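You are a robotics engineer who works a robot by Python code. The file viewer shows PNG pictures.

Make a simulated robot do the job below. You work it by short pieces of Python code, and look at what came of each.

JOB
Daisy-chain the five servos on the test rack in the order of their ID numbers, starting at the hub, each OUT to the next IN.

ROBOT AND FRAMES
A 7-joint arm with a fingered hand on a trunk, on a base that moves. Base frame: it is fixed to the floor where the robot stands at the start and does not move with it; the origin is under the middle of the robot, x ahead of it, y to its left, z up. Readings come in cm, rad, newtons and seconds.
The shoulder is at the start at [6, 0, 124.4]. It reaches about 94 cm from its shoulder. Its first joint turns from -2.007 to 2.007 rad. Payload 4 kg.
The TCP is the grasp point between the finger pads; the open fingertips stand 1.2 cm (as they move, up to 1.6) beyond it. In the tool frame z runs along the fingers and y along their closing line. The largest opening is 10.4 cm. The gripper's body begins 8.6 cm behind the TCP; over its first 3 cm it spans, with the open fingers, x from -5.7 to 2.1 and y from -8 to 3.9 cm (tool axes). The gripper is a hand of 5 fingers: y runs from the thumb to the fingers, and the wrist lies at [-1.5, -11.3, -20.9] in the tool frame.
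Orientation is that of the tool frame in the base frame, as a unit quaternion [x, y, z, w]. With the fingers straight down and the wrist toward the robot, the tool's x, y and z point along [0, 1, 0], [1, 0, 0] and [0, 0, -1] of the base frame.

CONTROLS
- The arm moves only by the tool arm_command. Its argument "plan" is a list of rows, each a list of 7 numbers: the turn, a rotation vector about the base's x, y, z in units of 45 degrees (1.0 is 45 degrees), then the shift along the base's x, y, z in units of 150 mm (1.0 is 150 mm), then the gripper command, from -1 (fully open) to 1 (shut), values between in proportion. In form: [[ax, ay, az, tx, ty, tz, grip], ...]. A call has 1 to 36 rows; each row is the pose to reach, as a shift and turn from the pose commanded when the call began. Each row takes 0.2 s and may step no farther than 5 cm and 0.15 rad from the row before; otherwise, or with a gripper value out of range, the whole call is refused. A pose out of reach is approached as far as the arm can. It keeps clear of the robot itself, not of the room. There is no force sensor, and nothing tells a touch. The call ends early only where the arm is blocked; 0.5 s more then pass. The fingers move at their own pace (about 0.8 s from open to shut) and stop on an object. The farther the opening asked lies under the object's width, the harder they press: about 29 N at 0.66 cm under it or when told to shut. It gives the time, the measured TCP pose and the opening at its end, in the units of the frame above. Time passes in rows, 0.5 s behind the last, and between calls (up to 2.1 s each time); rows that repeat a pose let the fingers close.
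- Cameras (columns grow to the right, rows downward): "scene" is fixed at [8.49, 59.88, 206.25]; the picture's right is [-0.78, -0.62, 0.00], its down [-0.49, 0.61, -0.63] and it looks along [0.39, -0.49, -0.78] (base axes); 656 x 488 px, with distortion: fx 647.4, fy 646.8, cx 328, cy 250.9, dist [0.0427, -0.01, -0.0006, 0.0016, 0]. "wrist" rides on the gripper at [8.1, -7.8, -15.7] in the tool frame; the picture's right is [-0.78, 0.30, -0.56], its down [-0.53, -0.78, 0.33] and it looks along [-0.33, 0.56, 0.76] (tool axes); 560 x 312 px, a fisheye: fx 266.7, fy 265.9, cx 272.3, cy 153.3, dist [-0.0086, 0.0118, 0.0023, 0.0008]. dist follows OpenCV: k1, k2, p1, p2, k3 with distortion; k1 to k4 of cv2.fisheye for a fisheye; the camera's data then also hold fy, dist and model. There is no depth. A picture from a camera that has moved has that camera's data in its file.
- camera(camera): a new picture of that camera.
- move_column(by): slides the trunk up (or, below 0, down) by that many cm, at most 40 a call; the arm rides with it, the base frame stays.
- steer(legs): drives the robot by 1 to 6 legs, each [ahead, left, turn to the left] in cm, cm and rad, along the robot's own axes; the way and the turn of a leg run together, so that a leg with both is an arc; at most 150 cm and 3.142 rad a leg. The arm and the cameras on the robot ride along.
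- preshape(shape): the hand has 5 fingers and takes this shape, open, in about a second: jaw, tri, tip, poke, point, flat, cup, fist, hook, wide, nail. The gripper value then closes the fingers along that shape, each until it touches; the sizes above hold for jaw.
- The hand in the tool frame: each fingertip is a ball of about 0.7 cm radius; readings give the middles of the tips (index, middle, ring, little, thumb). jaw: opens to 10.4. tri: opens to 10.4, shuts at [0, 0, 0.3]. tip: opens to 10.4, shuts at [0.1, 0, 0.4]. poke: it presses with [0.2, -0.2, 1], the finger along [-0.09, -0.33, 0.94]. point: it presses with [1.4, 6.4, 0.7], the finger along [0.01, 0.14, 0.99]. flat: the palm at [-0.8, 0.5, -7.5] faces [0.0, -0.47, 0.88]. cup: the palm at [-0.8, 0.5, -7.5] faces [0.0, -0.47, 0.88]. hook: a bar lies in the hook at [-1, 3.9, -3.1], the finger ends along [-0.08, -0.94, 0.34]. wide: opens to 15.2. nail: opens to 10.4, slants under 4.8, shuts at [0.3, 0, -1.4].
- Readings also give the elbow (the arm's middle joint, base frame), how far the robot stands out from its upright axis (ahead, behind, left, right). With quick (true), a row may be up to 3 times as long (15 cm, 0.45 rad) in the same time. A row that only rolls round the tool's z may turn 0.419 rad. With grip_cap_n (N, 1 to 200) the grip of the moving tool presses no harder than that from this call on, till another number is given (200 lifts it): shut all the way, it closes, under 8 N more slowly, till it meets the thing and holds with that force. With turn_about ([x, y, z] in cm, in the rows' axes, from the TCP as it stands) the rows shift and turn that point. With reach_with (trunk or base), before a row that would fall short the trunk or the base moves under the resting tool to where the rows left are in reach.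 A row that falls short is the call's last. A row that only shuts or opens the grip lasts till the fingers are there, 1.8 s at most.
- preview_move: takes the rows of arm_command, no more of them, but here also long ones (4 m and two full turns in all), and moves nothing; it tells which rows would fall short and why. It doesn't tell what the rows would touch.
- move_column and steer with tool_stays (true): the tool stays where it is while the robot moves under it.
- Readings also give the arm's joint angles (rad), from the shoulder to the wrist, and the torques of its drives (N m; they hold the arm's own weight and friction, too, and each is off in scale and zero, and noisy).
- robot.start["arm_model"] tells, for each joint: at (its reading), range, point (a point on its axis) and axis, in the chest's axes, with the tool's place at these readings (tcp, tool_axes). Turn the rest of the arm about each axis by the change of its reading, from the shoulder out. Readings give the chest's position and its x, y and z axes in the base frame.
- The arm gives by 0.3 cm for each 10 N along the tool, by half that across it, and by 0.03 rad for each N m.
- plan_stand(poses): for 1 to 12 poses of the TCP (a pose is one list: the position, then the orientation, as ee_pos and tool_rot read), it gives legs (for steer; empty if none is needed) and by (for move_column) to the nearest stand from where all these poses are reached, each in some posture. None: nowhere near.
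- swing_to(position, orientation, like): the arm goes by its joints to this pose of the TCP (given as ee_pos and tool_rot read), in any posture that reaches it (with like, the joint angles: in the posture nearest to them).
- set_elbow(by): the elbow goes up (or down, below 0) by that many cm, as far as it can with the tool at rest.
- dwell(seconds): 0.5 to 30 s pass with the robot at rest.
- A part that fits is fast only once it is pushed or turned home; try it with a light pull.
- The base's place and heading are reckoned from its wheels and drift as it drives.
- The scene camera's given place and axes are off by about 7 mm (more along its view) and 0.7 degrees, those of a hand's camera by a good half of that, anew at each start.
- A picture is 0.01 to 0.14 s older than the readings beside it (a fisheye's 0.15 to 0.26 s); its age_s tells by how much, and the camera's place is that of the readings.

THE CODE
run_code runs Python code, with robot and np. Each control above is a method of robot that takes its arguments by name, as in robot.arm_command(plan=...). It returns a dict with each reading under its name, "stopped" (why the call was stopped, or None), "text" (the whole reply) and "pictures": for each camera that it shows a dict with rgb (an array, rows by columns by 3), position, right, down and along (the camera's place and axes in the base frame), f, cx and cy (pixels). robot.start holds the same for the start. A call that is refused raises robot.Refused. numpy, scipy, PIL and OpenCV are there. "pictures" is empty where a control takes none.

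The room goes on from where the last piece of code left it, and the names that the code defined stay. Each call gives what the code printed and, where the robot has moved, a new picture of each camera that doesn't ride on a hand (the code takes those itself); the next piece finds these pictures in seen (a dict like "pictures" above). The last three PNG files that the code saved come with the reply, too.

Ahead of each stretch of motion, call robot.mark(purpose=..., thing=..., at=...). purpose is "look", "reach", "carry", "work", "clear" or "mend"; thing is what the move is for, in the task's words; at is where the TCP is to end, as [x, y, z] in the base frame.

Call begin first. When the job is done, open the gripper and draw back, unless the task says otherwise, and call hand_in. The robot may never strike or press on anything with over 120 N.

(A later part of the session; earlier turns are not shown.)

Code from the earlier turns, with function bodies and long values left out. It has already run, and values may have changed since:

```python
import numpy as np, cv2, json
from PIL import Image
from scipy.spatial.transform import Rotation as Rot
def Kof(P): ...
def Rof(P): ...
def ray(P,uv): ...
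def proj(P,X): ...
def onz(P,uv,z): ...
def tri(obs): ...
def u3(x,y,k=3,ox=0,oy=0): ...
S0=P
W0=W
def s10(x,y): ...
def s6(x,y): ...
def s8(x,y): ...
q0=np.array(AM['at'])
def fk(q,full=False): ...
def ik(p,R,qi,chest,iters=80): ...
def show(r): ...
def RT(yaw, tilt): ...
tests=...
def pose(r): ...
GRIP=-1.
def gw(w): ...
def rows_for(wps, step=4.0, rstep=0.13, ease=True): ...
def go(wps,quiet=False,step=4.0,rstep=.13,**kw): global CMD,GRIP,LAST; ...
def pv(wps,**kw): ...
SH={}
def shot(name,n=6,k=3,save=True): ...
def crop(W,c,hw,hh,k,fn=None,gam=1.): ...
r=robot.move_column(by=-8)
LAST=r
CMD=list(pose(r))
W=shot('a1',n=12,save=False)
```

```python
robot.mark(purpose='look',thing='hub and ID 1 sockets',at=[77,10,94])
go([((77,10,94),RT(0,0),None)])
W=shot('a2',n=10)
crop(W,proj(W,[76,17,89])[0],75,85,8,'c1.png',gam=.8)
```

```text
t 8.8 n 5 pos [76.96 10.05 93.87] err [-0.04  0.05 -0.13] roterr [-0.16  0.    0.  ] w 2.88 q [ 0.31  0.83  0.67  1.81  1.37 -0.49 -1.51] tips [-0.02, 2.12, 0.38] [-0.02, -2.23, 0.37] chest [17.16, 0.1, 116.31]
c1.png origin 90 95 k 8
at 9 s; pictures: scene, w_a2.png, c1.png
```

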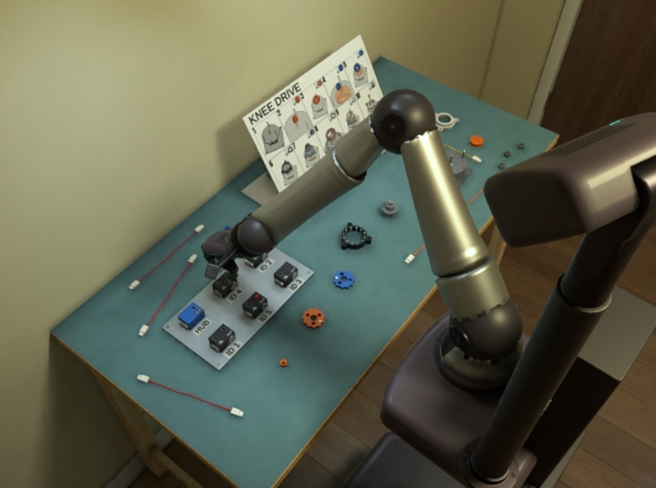

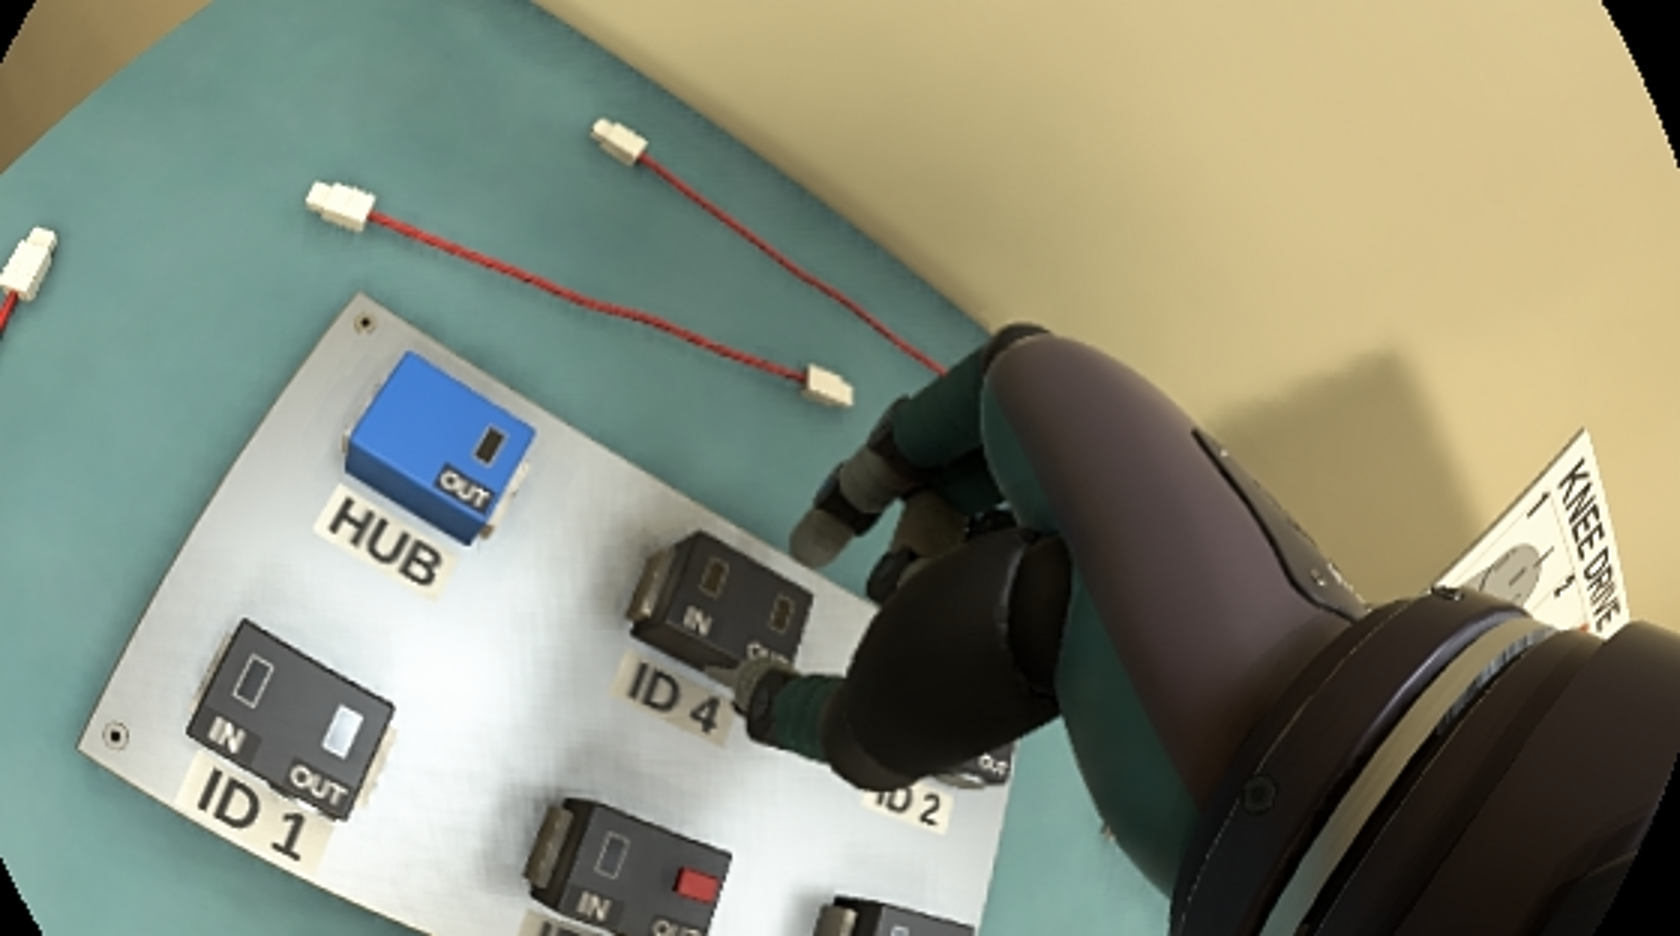

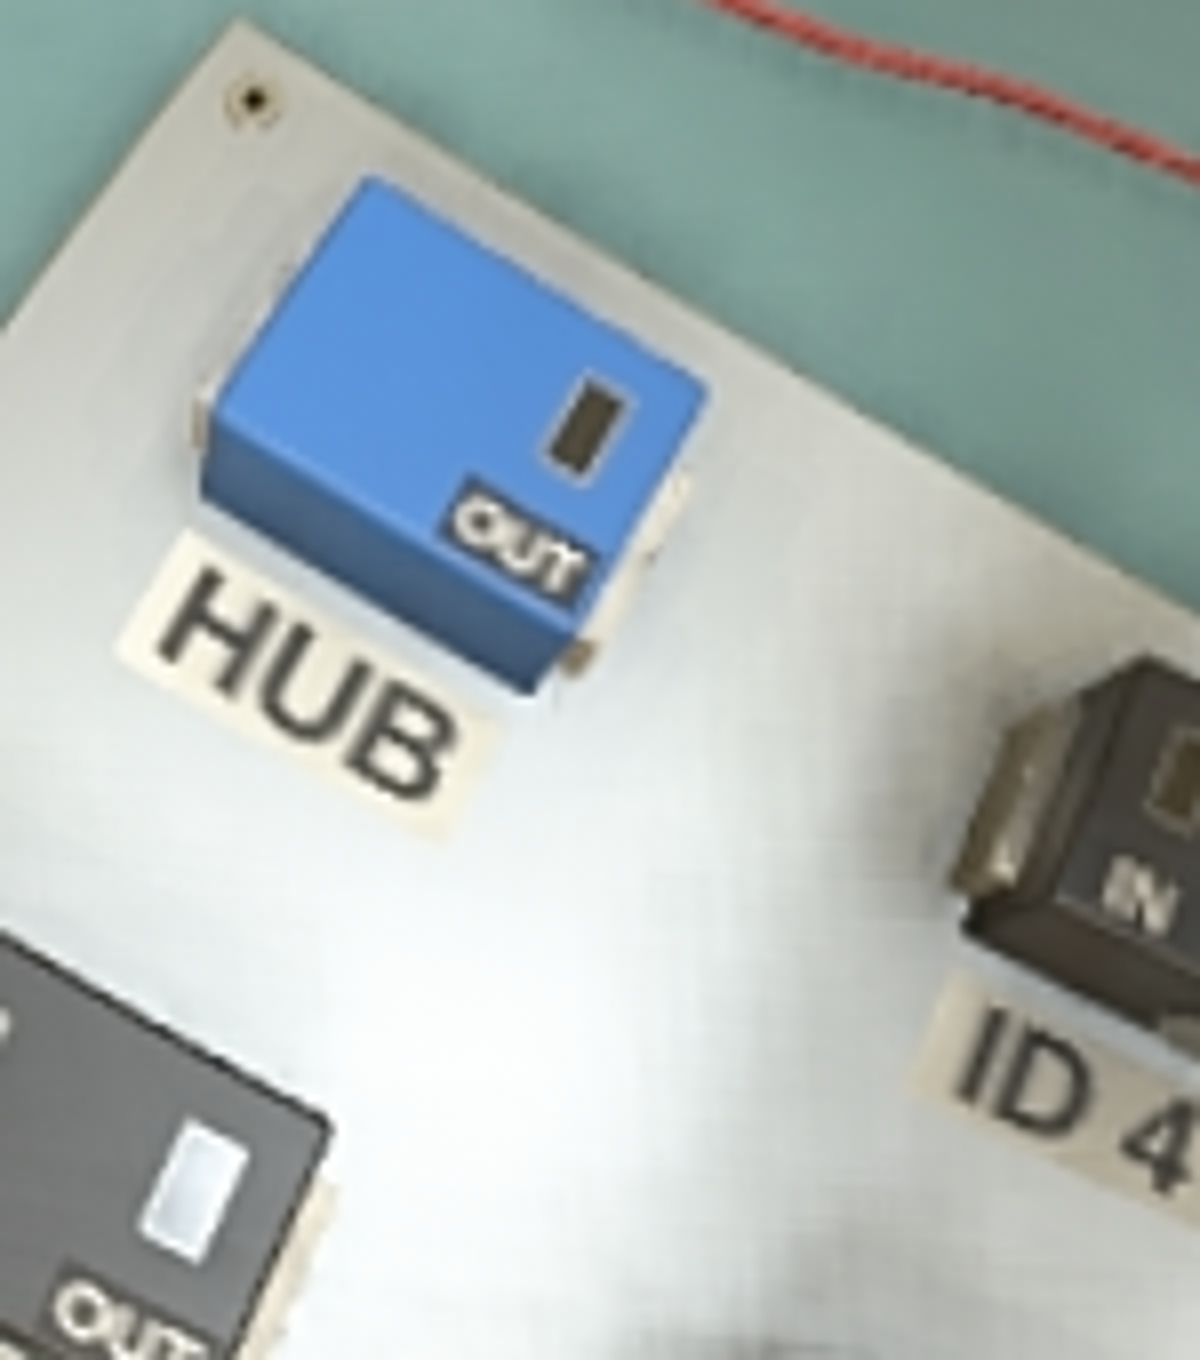

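```python
A1,A2=SH['a1'],SH['a2']
pairs={'hubO':((130,105),(489,445)),'4I':((289,213),(712,577)),'4O':((349,253),(781,613)),'5I':((111,432),(612,855)),'B1':((511,123),(829,387)),'plate far left':((96,36),(360,292)),'hub corner':((173,100),(535,431))}
for k,(a,b) in pairs.items(): print(k,*tri([(A1,u3(*a)),(A2,u3(*b))]))
def rect(W,c,z,hx,hy,k=50,gam=1.,yaw=0):
    xs=np.arange(hx,-hx,-1/k)-.5/k;ys=np.arange(hy,-hy,-1/k)-.5/k
    X,Y=np.meshgrid(xs,ys,indexing='ij');cs,sn=np.cos(yaw),np.sin(yaw)
    G=np.stack([c[0]+cs*X-sn*Y,c[1]+sn*X+cs*Y,np.full(X.shape,z)],-1)
    uv=proj(W,G.reshape(-1,3)).reshape(X.shape+(2,)).astype(np.float32)
    a=cv2.remap(W['rgb'].astype(np.float32),uv[...,0],uv[...,1],cv2.INTER_CUBIC)
    return (255*(np.clip(a,0,255)/255)**gam).astype(np.uint8)
ims=[crop(A2,u3(*p),22,17,16,gam=2.) for p in [(340,205),(829,387),(620,142),(66,262)]]
a=np.vstack([np.hstack([np.array(i) for i in ims[:2]]),np.hstack([np.array(i) for i in ims[2:]])]);Image.fromarray(a).save('c1.png')
```

```text
hubO [78.91 18.5  87.75] [array([-0.3,  0.4]), array([ 0.4, -0.5])]
4I [79.13 10.54 87.75] [array([-0.5,  0.5]), array([ 0.4, -0.6])]
4O [79.23  7.9  87.79] [array([-0.2,  0.3]), array([ 0.2, -0.3])]
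5I [70.03 10.2  87.87] [array([-0.5,  0.5]), array([ 0.4, -0.6])]
B1 [90.99  7.94 84.61] [array([ 0. , -0.1]), array([-0. ,  0.1])]
plate far left [82.25 25.38 84.7 ] [array([-0.1,  0.1]), array([ 0.1, -0.1])]
hub corner [80.21 17.54 87.55] [array([-0.3,  0.3]), array([ 0.3, -0.3])]
at 9 s; pictures: c1.png
```

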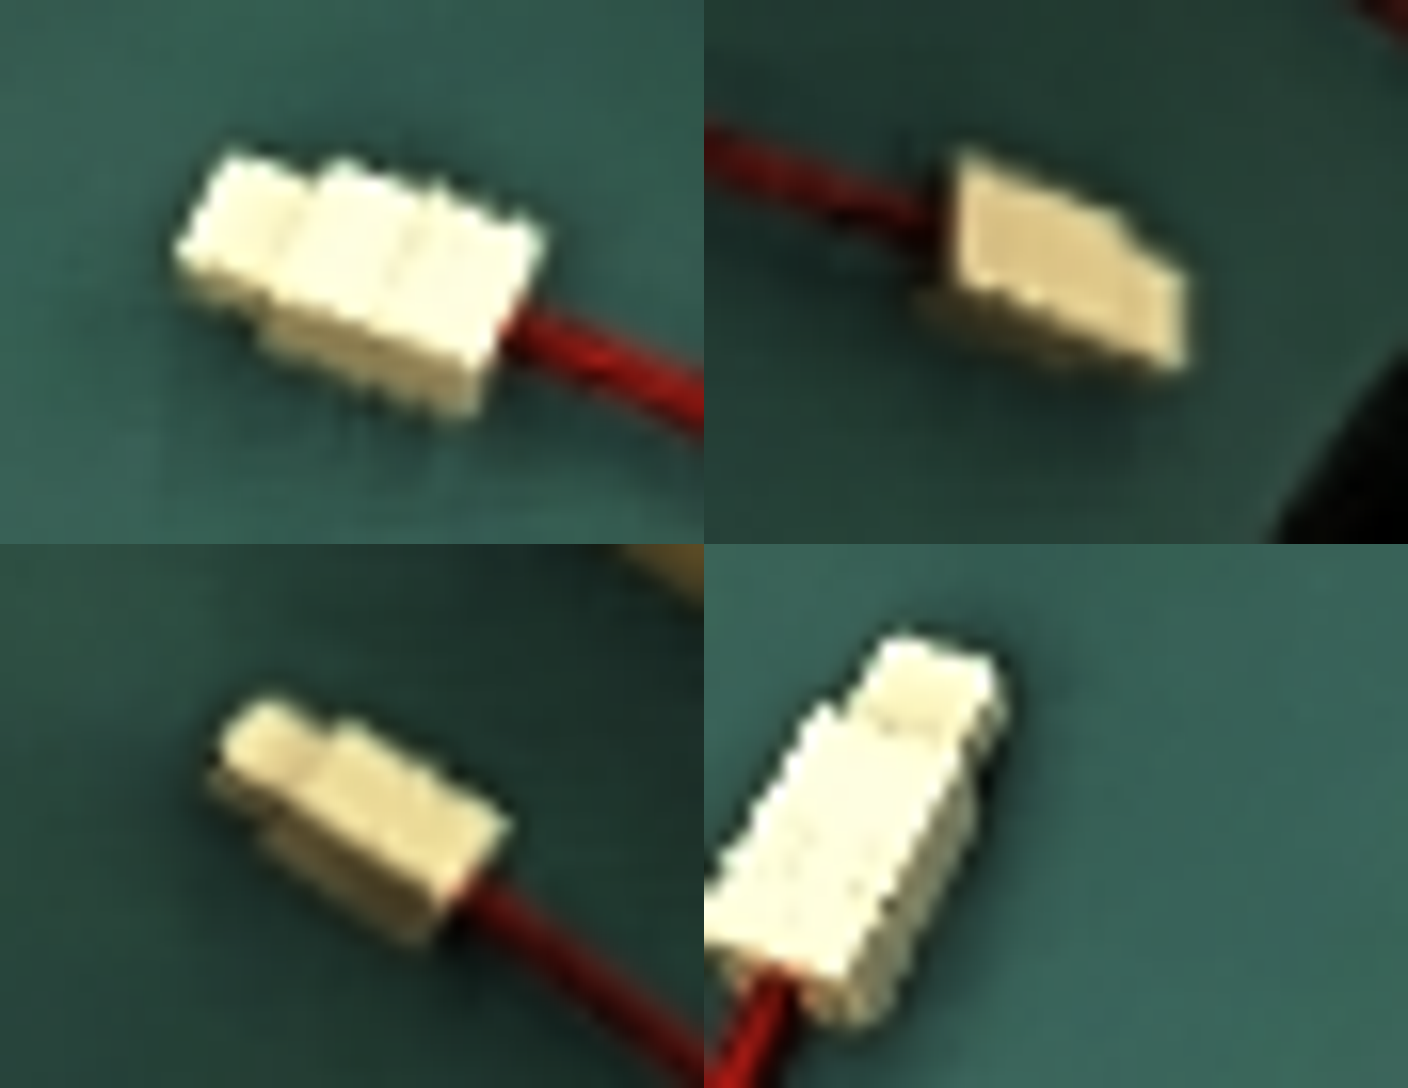

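```python
ims=[]
for W in (A1,A2):
    ims.append(rect(W,(74.5,9),87.8,9,17,k=40,gam=.8))
Image.fromarray(np.vstack(ims)).save('c1.png')
robot.mark(purpose='reach',thing='plug of the red lead for hub to ID 1',at=[91,8.3,92])
wp=[((84,9,94.5),RT(8,20),None),((91,8.3,92),RT(17,38),None)]
pv(wp)
go(wp)
W=shot('a3',n=10)
```

```text
6 every row is in reach
fingertips at the last pose, as now bent (base frame): [[93.0, 8.7, 91.5], [89.9, 10.3, 96.1], [89.8, 9.6, 97.7], [89.9, 9.0, 98.9], [88.9, 7.5, 91.6]]
t 11.5 n 6 pos [90.84  8.21 91.77] err [-0.16 -0.09 -0.23] roterr [ 0.1   0.1  -0.25] w 2.88 q [-0.02  1.11  0.46  1.27  1.34 -0.76 -2.13] tips [-0.02, 2.12, 0.38] [-0.02, -2.23, 0.37] chest [17.25, 0.16, 116.27]
at 11 s; pictures: scene, c1.png, w_a3.png
```

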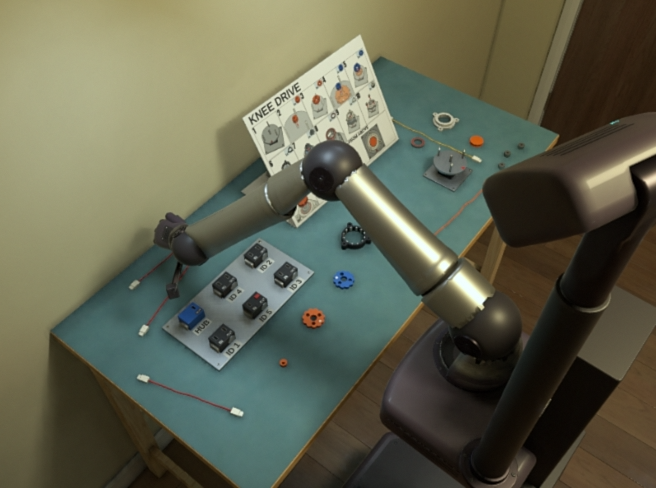

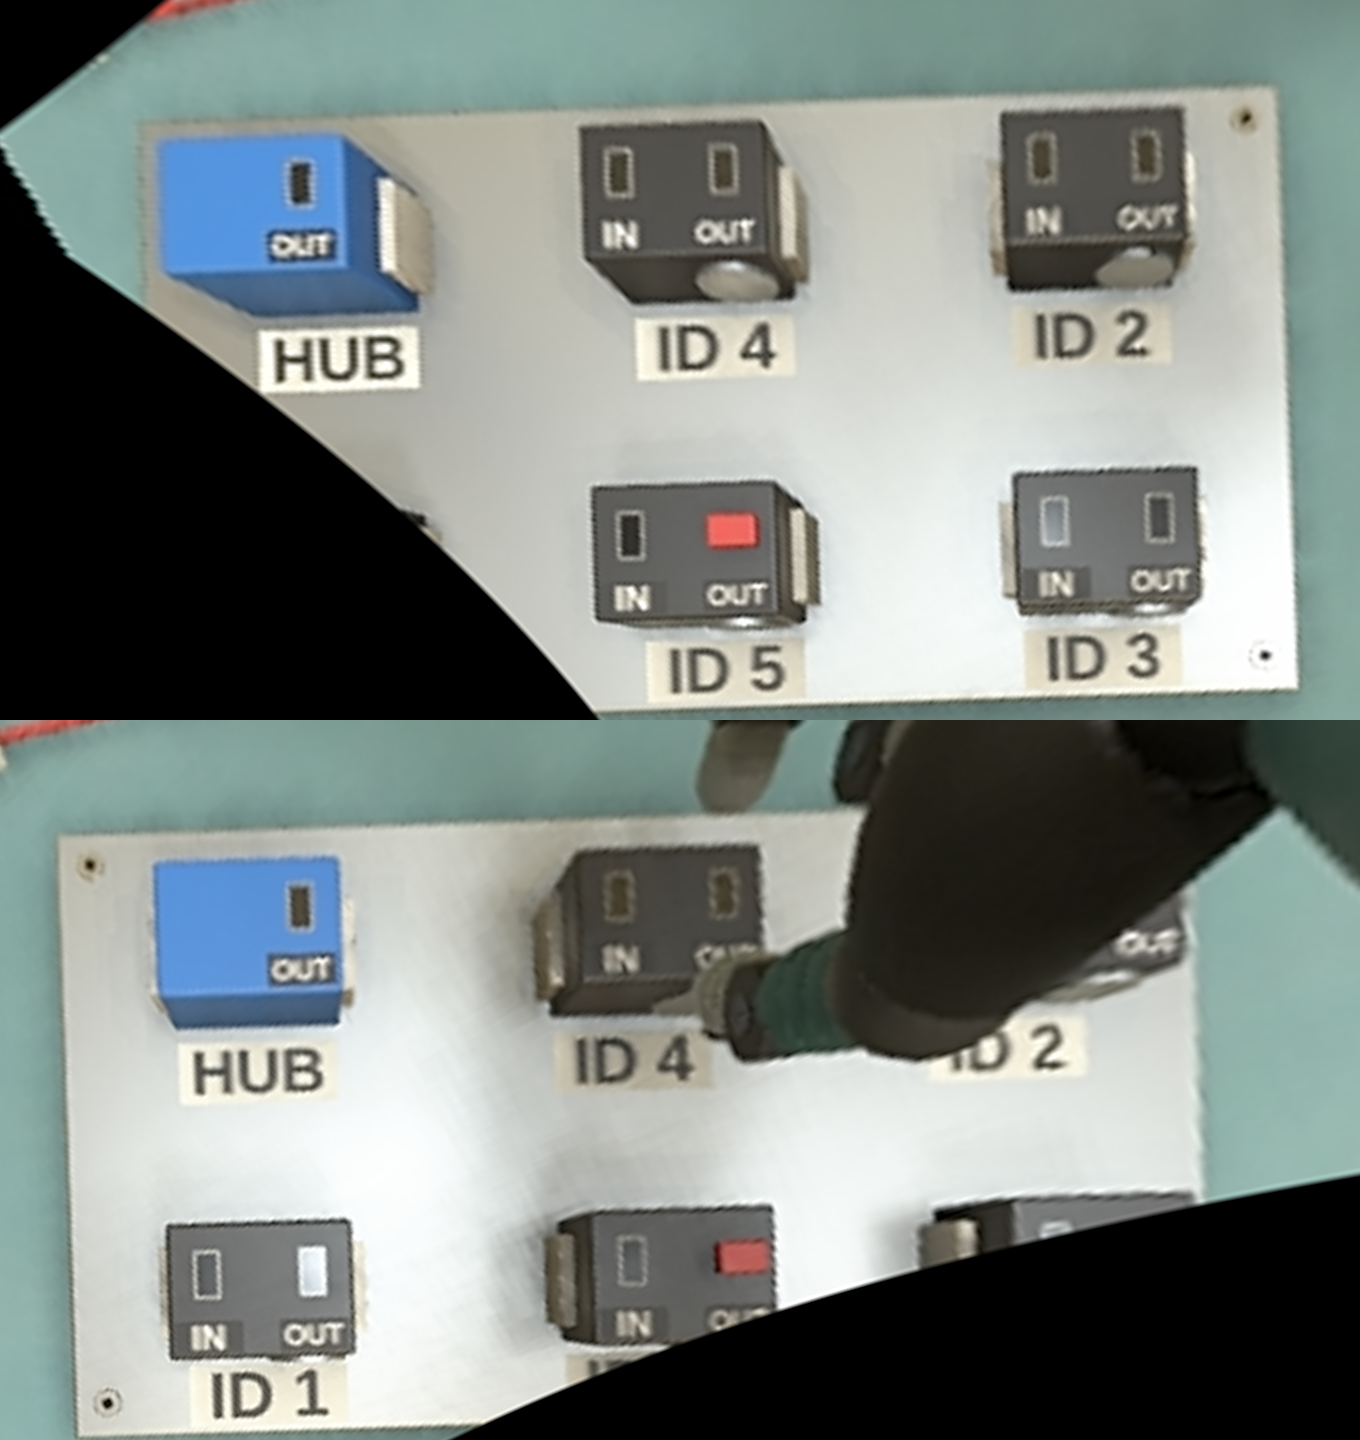

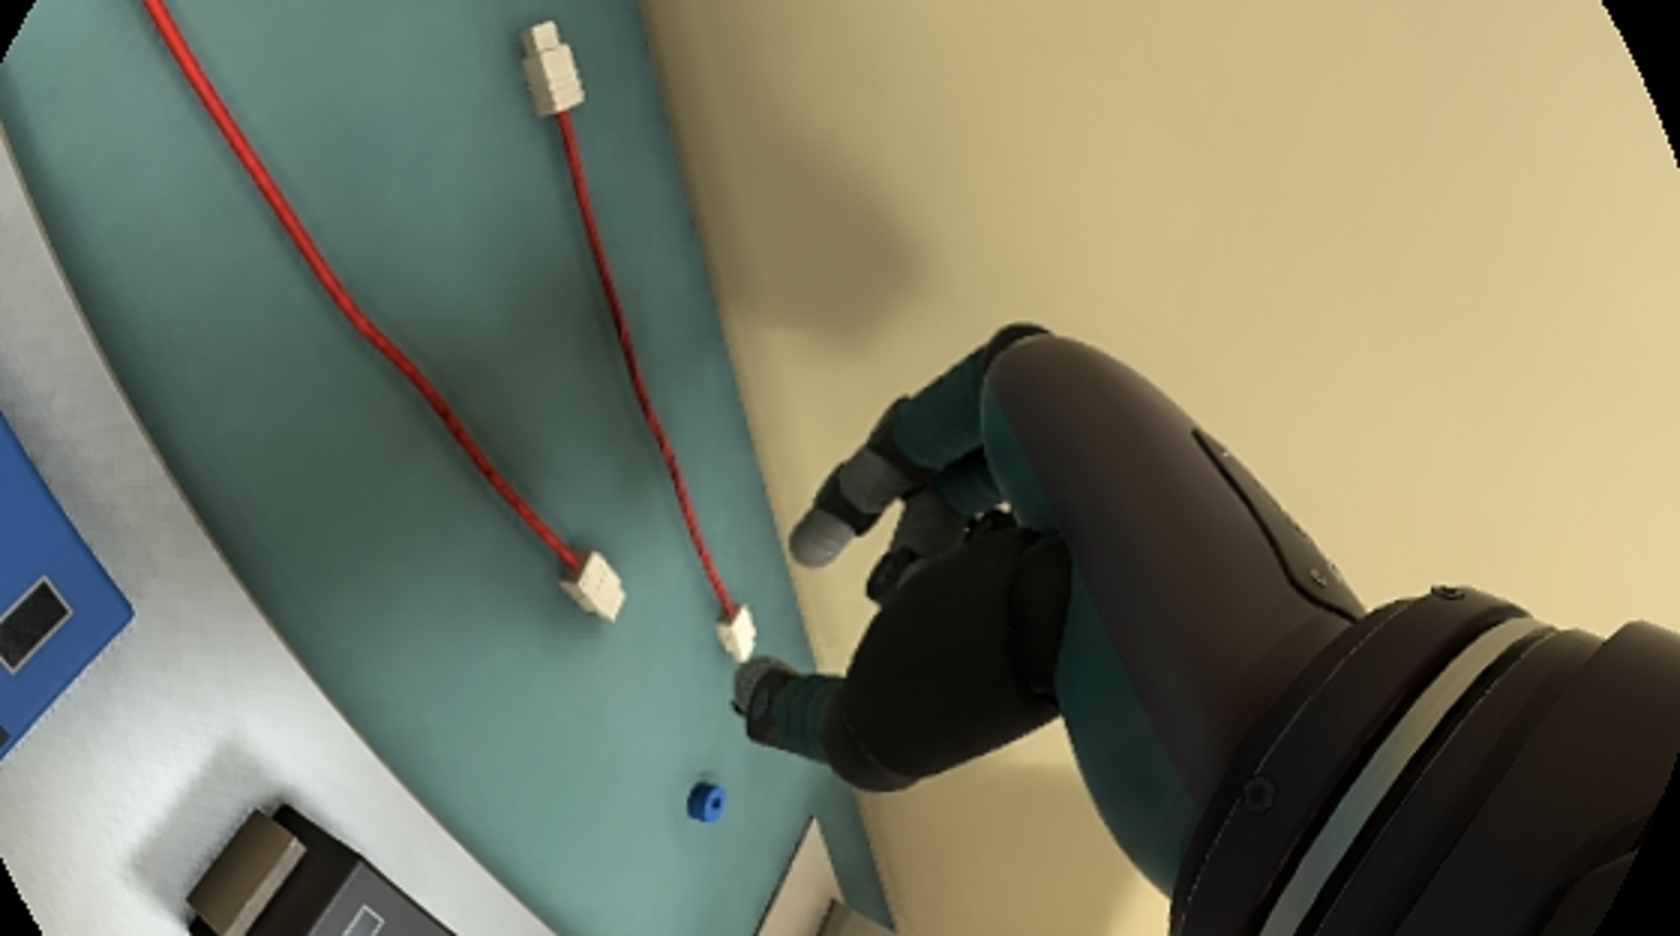

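```python
from scipy.ndimage import map_coordinates, gaussian_filter
CP0=np.mean([W['tR'].T@(W['position']-W['tp']) for W in SH.values()],0)
CR0=Rot.from_matrix([W['tR'].T@Rof(W) for W in SH.values()]).mean().as_matrix()
print(CP0,CR0)
def mkcam(W,p,R):
    V=dict(W);V['position']=np.array(p);V['right'],V['down'],V['along']=R.T;return V
def toolcam(W,he):
    return mkcam(W,CP0+he[:3],Rot.from_rotvec(he[3:]).as_matrix()@CR0)
W0['tips']=np.array([[-0.03, 5.75, 0.3], [-0.86, -0.37, -4.25], [-2.5, -0.82, -5.05], [-3.58, -0.86, -5.59], [0.0, -5.9, 0.23]])
def ballpts(V,c,r=.7,n=60):
    d=c-V['position'];L=np.linalg.norm(d);d=d/L;a=np.cross(d,V['down']);a/=np.linalg.norm(a);b=np.cross(d,a)
    t=np.linspace(0,2*np.pi,n,endpoint=False)
    return proj(V,c+r*(np.outer(np.cos(t),a)+np.outer(np.sin(t),b)))
def overlay(W,c,hw,hh,k,polys,gam=1.,dots=None):
    im=np.array(crop(W,c,hw,hh,k,gam=gam));x0,y0=int(round(c[0]-hw)),int(round(c[1]-hh))
    for p in polys:
        col=(255,0,255)
        if isinstance(p,tuple): p,col=p
        q=((np.array(p)-[x0,y0]+.5)*k-.5)
        cv2.polylines(im,[np.round(q*16).astype(np.int32)],False,col,1,cv2.LINE_AA,4)
    if dots is not None:
        for d in dots: cv2.circle(im,tuple(np.round(((d-[x0,y0]+.5)*k-.5)*16).astype(int).tolist()),24,(0,255,0),-1,cv2.LINE_AA,4)
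    return im
ims=[]
for nm in ('a0','a2'):
    W=SH[nm];V=toolcam(W,np.zeros(6));row=[]
    for i in (0,4):
        c=proj(V,W['tips'][i])[0];print(nm,i,c,W['tips'][i])
        row.append(overlay(W,c,22,20,16,[ballpts(V,W['tips'][i])],gam=.6))
    ims.append(np.hstack(row))
Image.fromarray(np.vstack(ims)).save('c1.png')
```

```text
[  8.1   -7.79 -15.64] [[-0.78 -0.53 -0.33]
 [ 0.3  -0.78  0.56]
 [-0.56  0.33  0.76]]
a0 0 [290.37 141.45] [0.   5.8  0.14]
a0 4 [242.2  280.84] [-0.09 -6.02  0.21]
a2 0 [276.32 178.71] [-0.02  2.12  0.38]
a2 4 [258.35 229.83] [-0.02 -2.23  0.37]
at 11 s; pictures: c1.png
```

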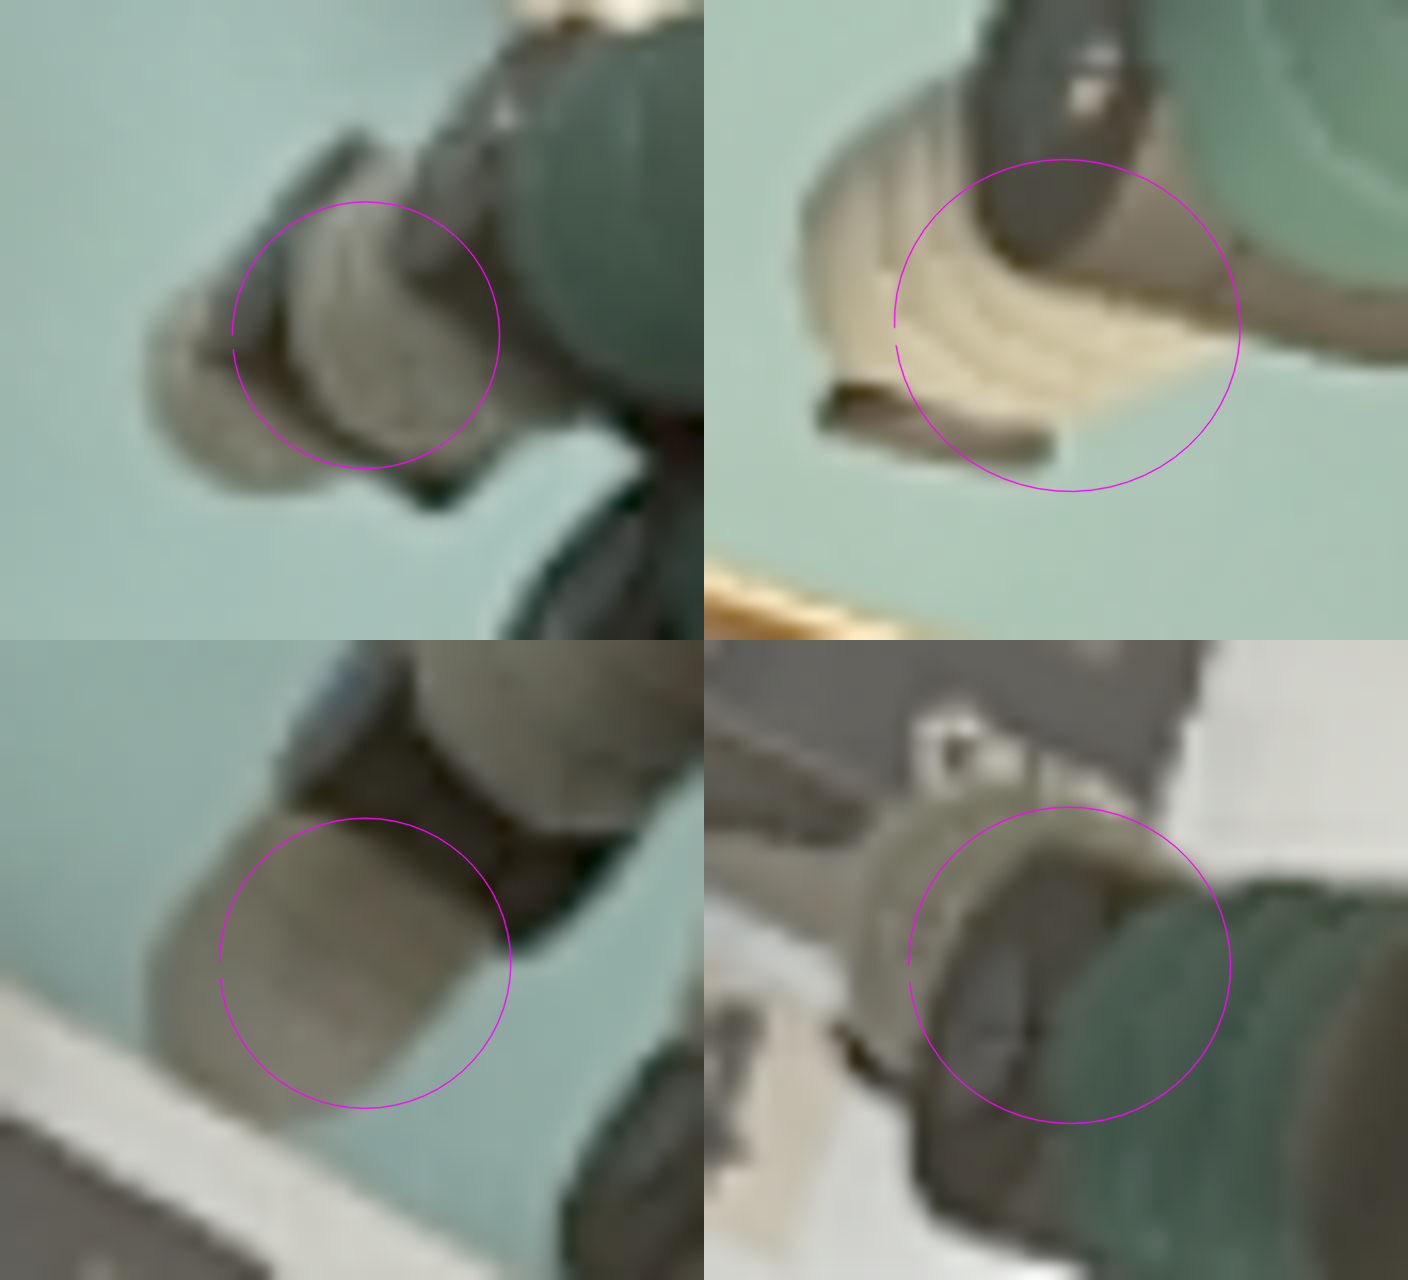

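```python
NAMES={'hub':(1,1),'4':(1,0),'2':(1,-1),'1':(-1,1),'5':(-1,0),'3':(-1,-1)}
G0=dict(cp=10.58,rp=9.1,sp=1.305,ra=.58,rb=.30,ub=1.2,uf=-2.2,hv=2.3,pz=-3.1,pb=7.9,pf=-8.8,pl=16.2,pr=-16.2)
GK=list(G0)
def sock_local(name,G):
    r,c=NAMES[name[:-1]];return np.array([r*G['rp']/2,c*G['cp']+(G['sp'] if name[-1]=='I' else -G['sp']),0.])
SOCKS=['hubO','1I','1O','2I','2O','3I','3O','4I','4O','5I']
def segs(G):
    L=[]
    for s in SOCKS:
        c=sock_local(s,G);a,b=G['ra'],G['rb']
        P=[c+[a,b,0],c+[a,-b,0],c+[-a,-b,0],c+[-a,b,0]]
        for i in range(4): L.append((P[i],P[(i+1)%4],'ridge',3 if i%2==0 else 6,s))
    for n,(r,c) in NAMES.items():
        u,v=r*G['rp']/2,c*G['cp']
        P=np.array([[u+G['ub'],v+G['hv'],0],[u+G['ub'],v-G['hv'],0],[u+G['uf'],v-G['hv'],0],[u+G['uf'],v+G['hv'],0]])
        for i in range(4): L.append((P[i],P[(i+1)%4],'top',10,n))
    P=np.array([[G['pb'],G['pl'],G['pz']],[G['pb'],G['pr'],G['pz']],[G['pf'],G['pr'],G['pz']],[G['pf'],G['pl'],G['pz']]])
    for i in range(4): L.append((P[i],P[(i+1)%4],'plate',40 if i%2==0 else 24,'plate'))
    return L
def samples(G):
    X=[];T=[];ty=[];nm=[]
    for a,b,t,n,name in segs(G):
        s=np.linspace(.2,.8,n) if t=='ridge' else np.linspace(.08,.92,n) if t=='top' else np.linspace(.02,.98,n)
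        X.append(a+np.outer(s,b-a));T.append(np.tile((b-a)/np.linalg.norm(b-a),(n,1)));ty+=[t]*n;nm+=[name]*n
    return np.vstack(X),np.vstack(T),np.array(ty),np.array(nm)
HM=np.zeros((312,560),np.uint8)
cv2.fillPoly(HM,[np.array([(340,100),(292,130),(256,176),(236,222),(244,252),(290,270),(345,255),(385,312),(560,312),(560,200),(480,188),(400,130)])],1)
def rackT(rk): return Rot.from_euler('z',rk[3]).as_matrix(),np.array(rk[:3])
def visible_local(cpos,X,G):
    ok=np.ones(len(X),bool);d=cpos-X
    for n,(r,c) in NAMES.items():
        u,v=r*G['rp']/2,c*G['cp'];lo=np.array([u+G['uf']-.4,v-G['hv']-.5,G['pz']]);hi=np.array([u+G['ub']+.4,v+G['hv']+.5,.2])
        with np.errstate(all='ignore'):
            t1=(lo-X)/d;t2=(hi-X)/d
        tn=np.minimum(t1,t2).max(1);tf=np.maximum(t1,t2).min(1)
        ok&=~((tn<tf)&(tf>0)&(X[:,2]<-.5))
    return ok
def measure(W,V,G,rad=2.5,mask=HM,skip=()):
    # V: camera in rack frame
    X,T,ty,nm=samples(G);uv=proj(V,X);t2=proj(V,X+.01*T)-uv;t2/=np.linalg.norm(t2,axis=1)[:,None];n2=np.c_[-t2[:,1],t2[:,0]]
    H,Wd=W['rgb'].shape[:2]
    ok=(uv[:,0]>4)&(uv[:,0]<Wd-5)&(uv[:,1]>4)&(uv[:,1]<H-5)&(((X-V['position'])@V['along'])>0)&visible_local(V['position'],X,G)&~np.isin(nm,skip)
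    if V['model']=='fisheye': ok&=np.hypot(uv[:,0]-272,uv[:,1]-153)<292
    ii=np.clip(np.round(uv).astype(int),0,[Wd-1,H-1])
    if mask is not None: ok&=mask[ii[:,1],ii[:,0]]==0
    out=np.cross([0,0,1.],T)   # outward normal of the outlines
    facing=((V['position']-X)*out).sum(1)
    ok&=~((ty=='top')&(facing>-.5))
    ok&=~((ty=='plate')&(facing>0))
    img=gaussian_filter(W['rgb'].astype(float),(.5,.5,0));s=np.arange(-rad-1,rad+1.01,.1)
    idx=[];pts=[];nn=[]
    for i in np.where(ok)[0]:
        pr=0
        for o in(-.7,0,.7):
            q=uv[i]+np.outer(s,n2[i])+o*t2[i]
            pr=pr+np.stack([map_coordinates(img[...,c],[q[:,1],q[:,0]],order=1,mode='nearest') for c in range(3)],1)/3
        pr=gaussian_filter(pr,(3,0))
        if ty[i]=='ridge':
            g=pr[:,0];f=np.zeros(len(s));f[10:-10]=np.minimum(g[10:-10]-g[:-20],g[10:-10]-g[20:]);th=3
            f2=np.zeros(len(s));f2[10:-10]=2*g[10:-10]-g[:-20]-g[20:];j=np.argmax(f2)
            if f[j]<th: continue
        else:
            f=np.zeros(len(s));f[10:-10]=np.linalg.norm(pr[15:-5]-pr[5:-15],axis=1);j=np.argmax(f)
            if f[j]<10: continue
        if j<=10 or j>=len(s)-11: continue
        idx.append(i);pts.append(uv[i]+s[j]*n2[i]);nn.append(n2[i])
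    return np.array(idx,int),np.array(pts).reshape(-1,2),np.array(nn).reshape(-1,2)
def cam_world(W,he,dp=np.zeros(6)):
    R=Rot.from_rotvec(dp[3:]).as_matrix()@W['tR'];p=W['tp']+dp[:3]
    return mkcam(W,p+R@(CP0+he[:3]),R@Rot.from_rotvec(he[3:]).as_matrix()@CR0)
def to_rack(V,rk):
    R,t=rackT(rk);return mkcam(V,R.T@(V['position']-t),R.T@Rof(V))
def drawrack(W,V,G,dots=None,k=3):
    polys=[]
    for a,b,t,n,name in segs(G):
        X=a+np.outer(np.linspace(0,1,20),b-a);X=X[((X-V['position'])@V['along'])>1]
        if len(X)>1: polys.append(proj(V,X))
    return overlay(W,(280,156),280,156,k,polys,dots=dots)
# rough per-view pose from hand-picked points
G=dict(G0);RK=np.array([74.6,9.05,87.8,np.radians(1.9)])
A3=SH['a3']
for nm in('a1','a2','a3'):
    V=to_rack(cam_world(SH[nm],np.zeros(6)),RK)
    Image.fromarray(drawrack(SH[nm],V,G)).save('d_'+nm+'.png')
```

```text
at 11 s; pictures: d_a1.png, d_a2.png, d_a3.png
```

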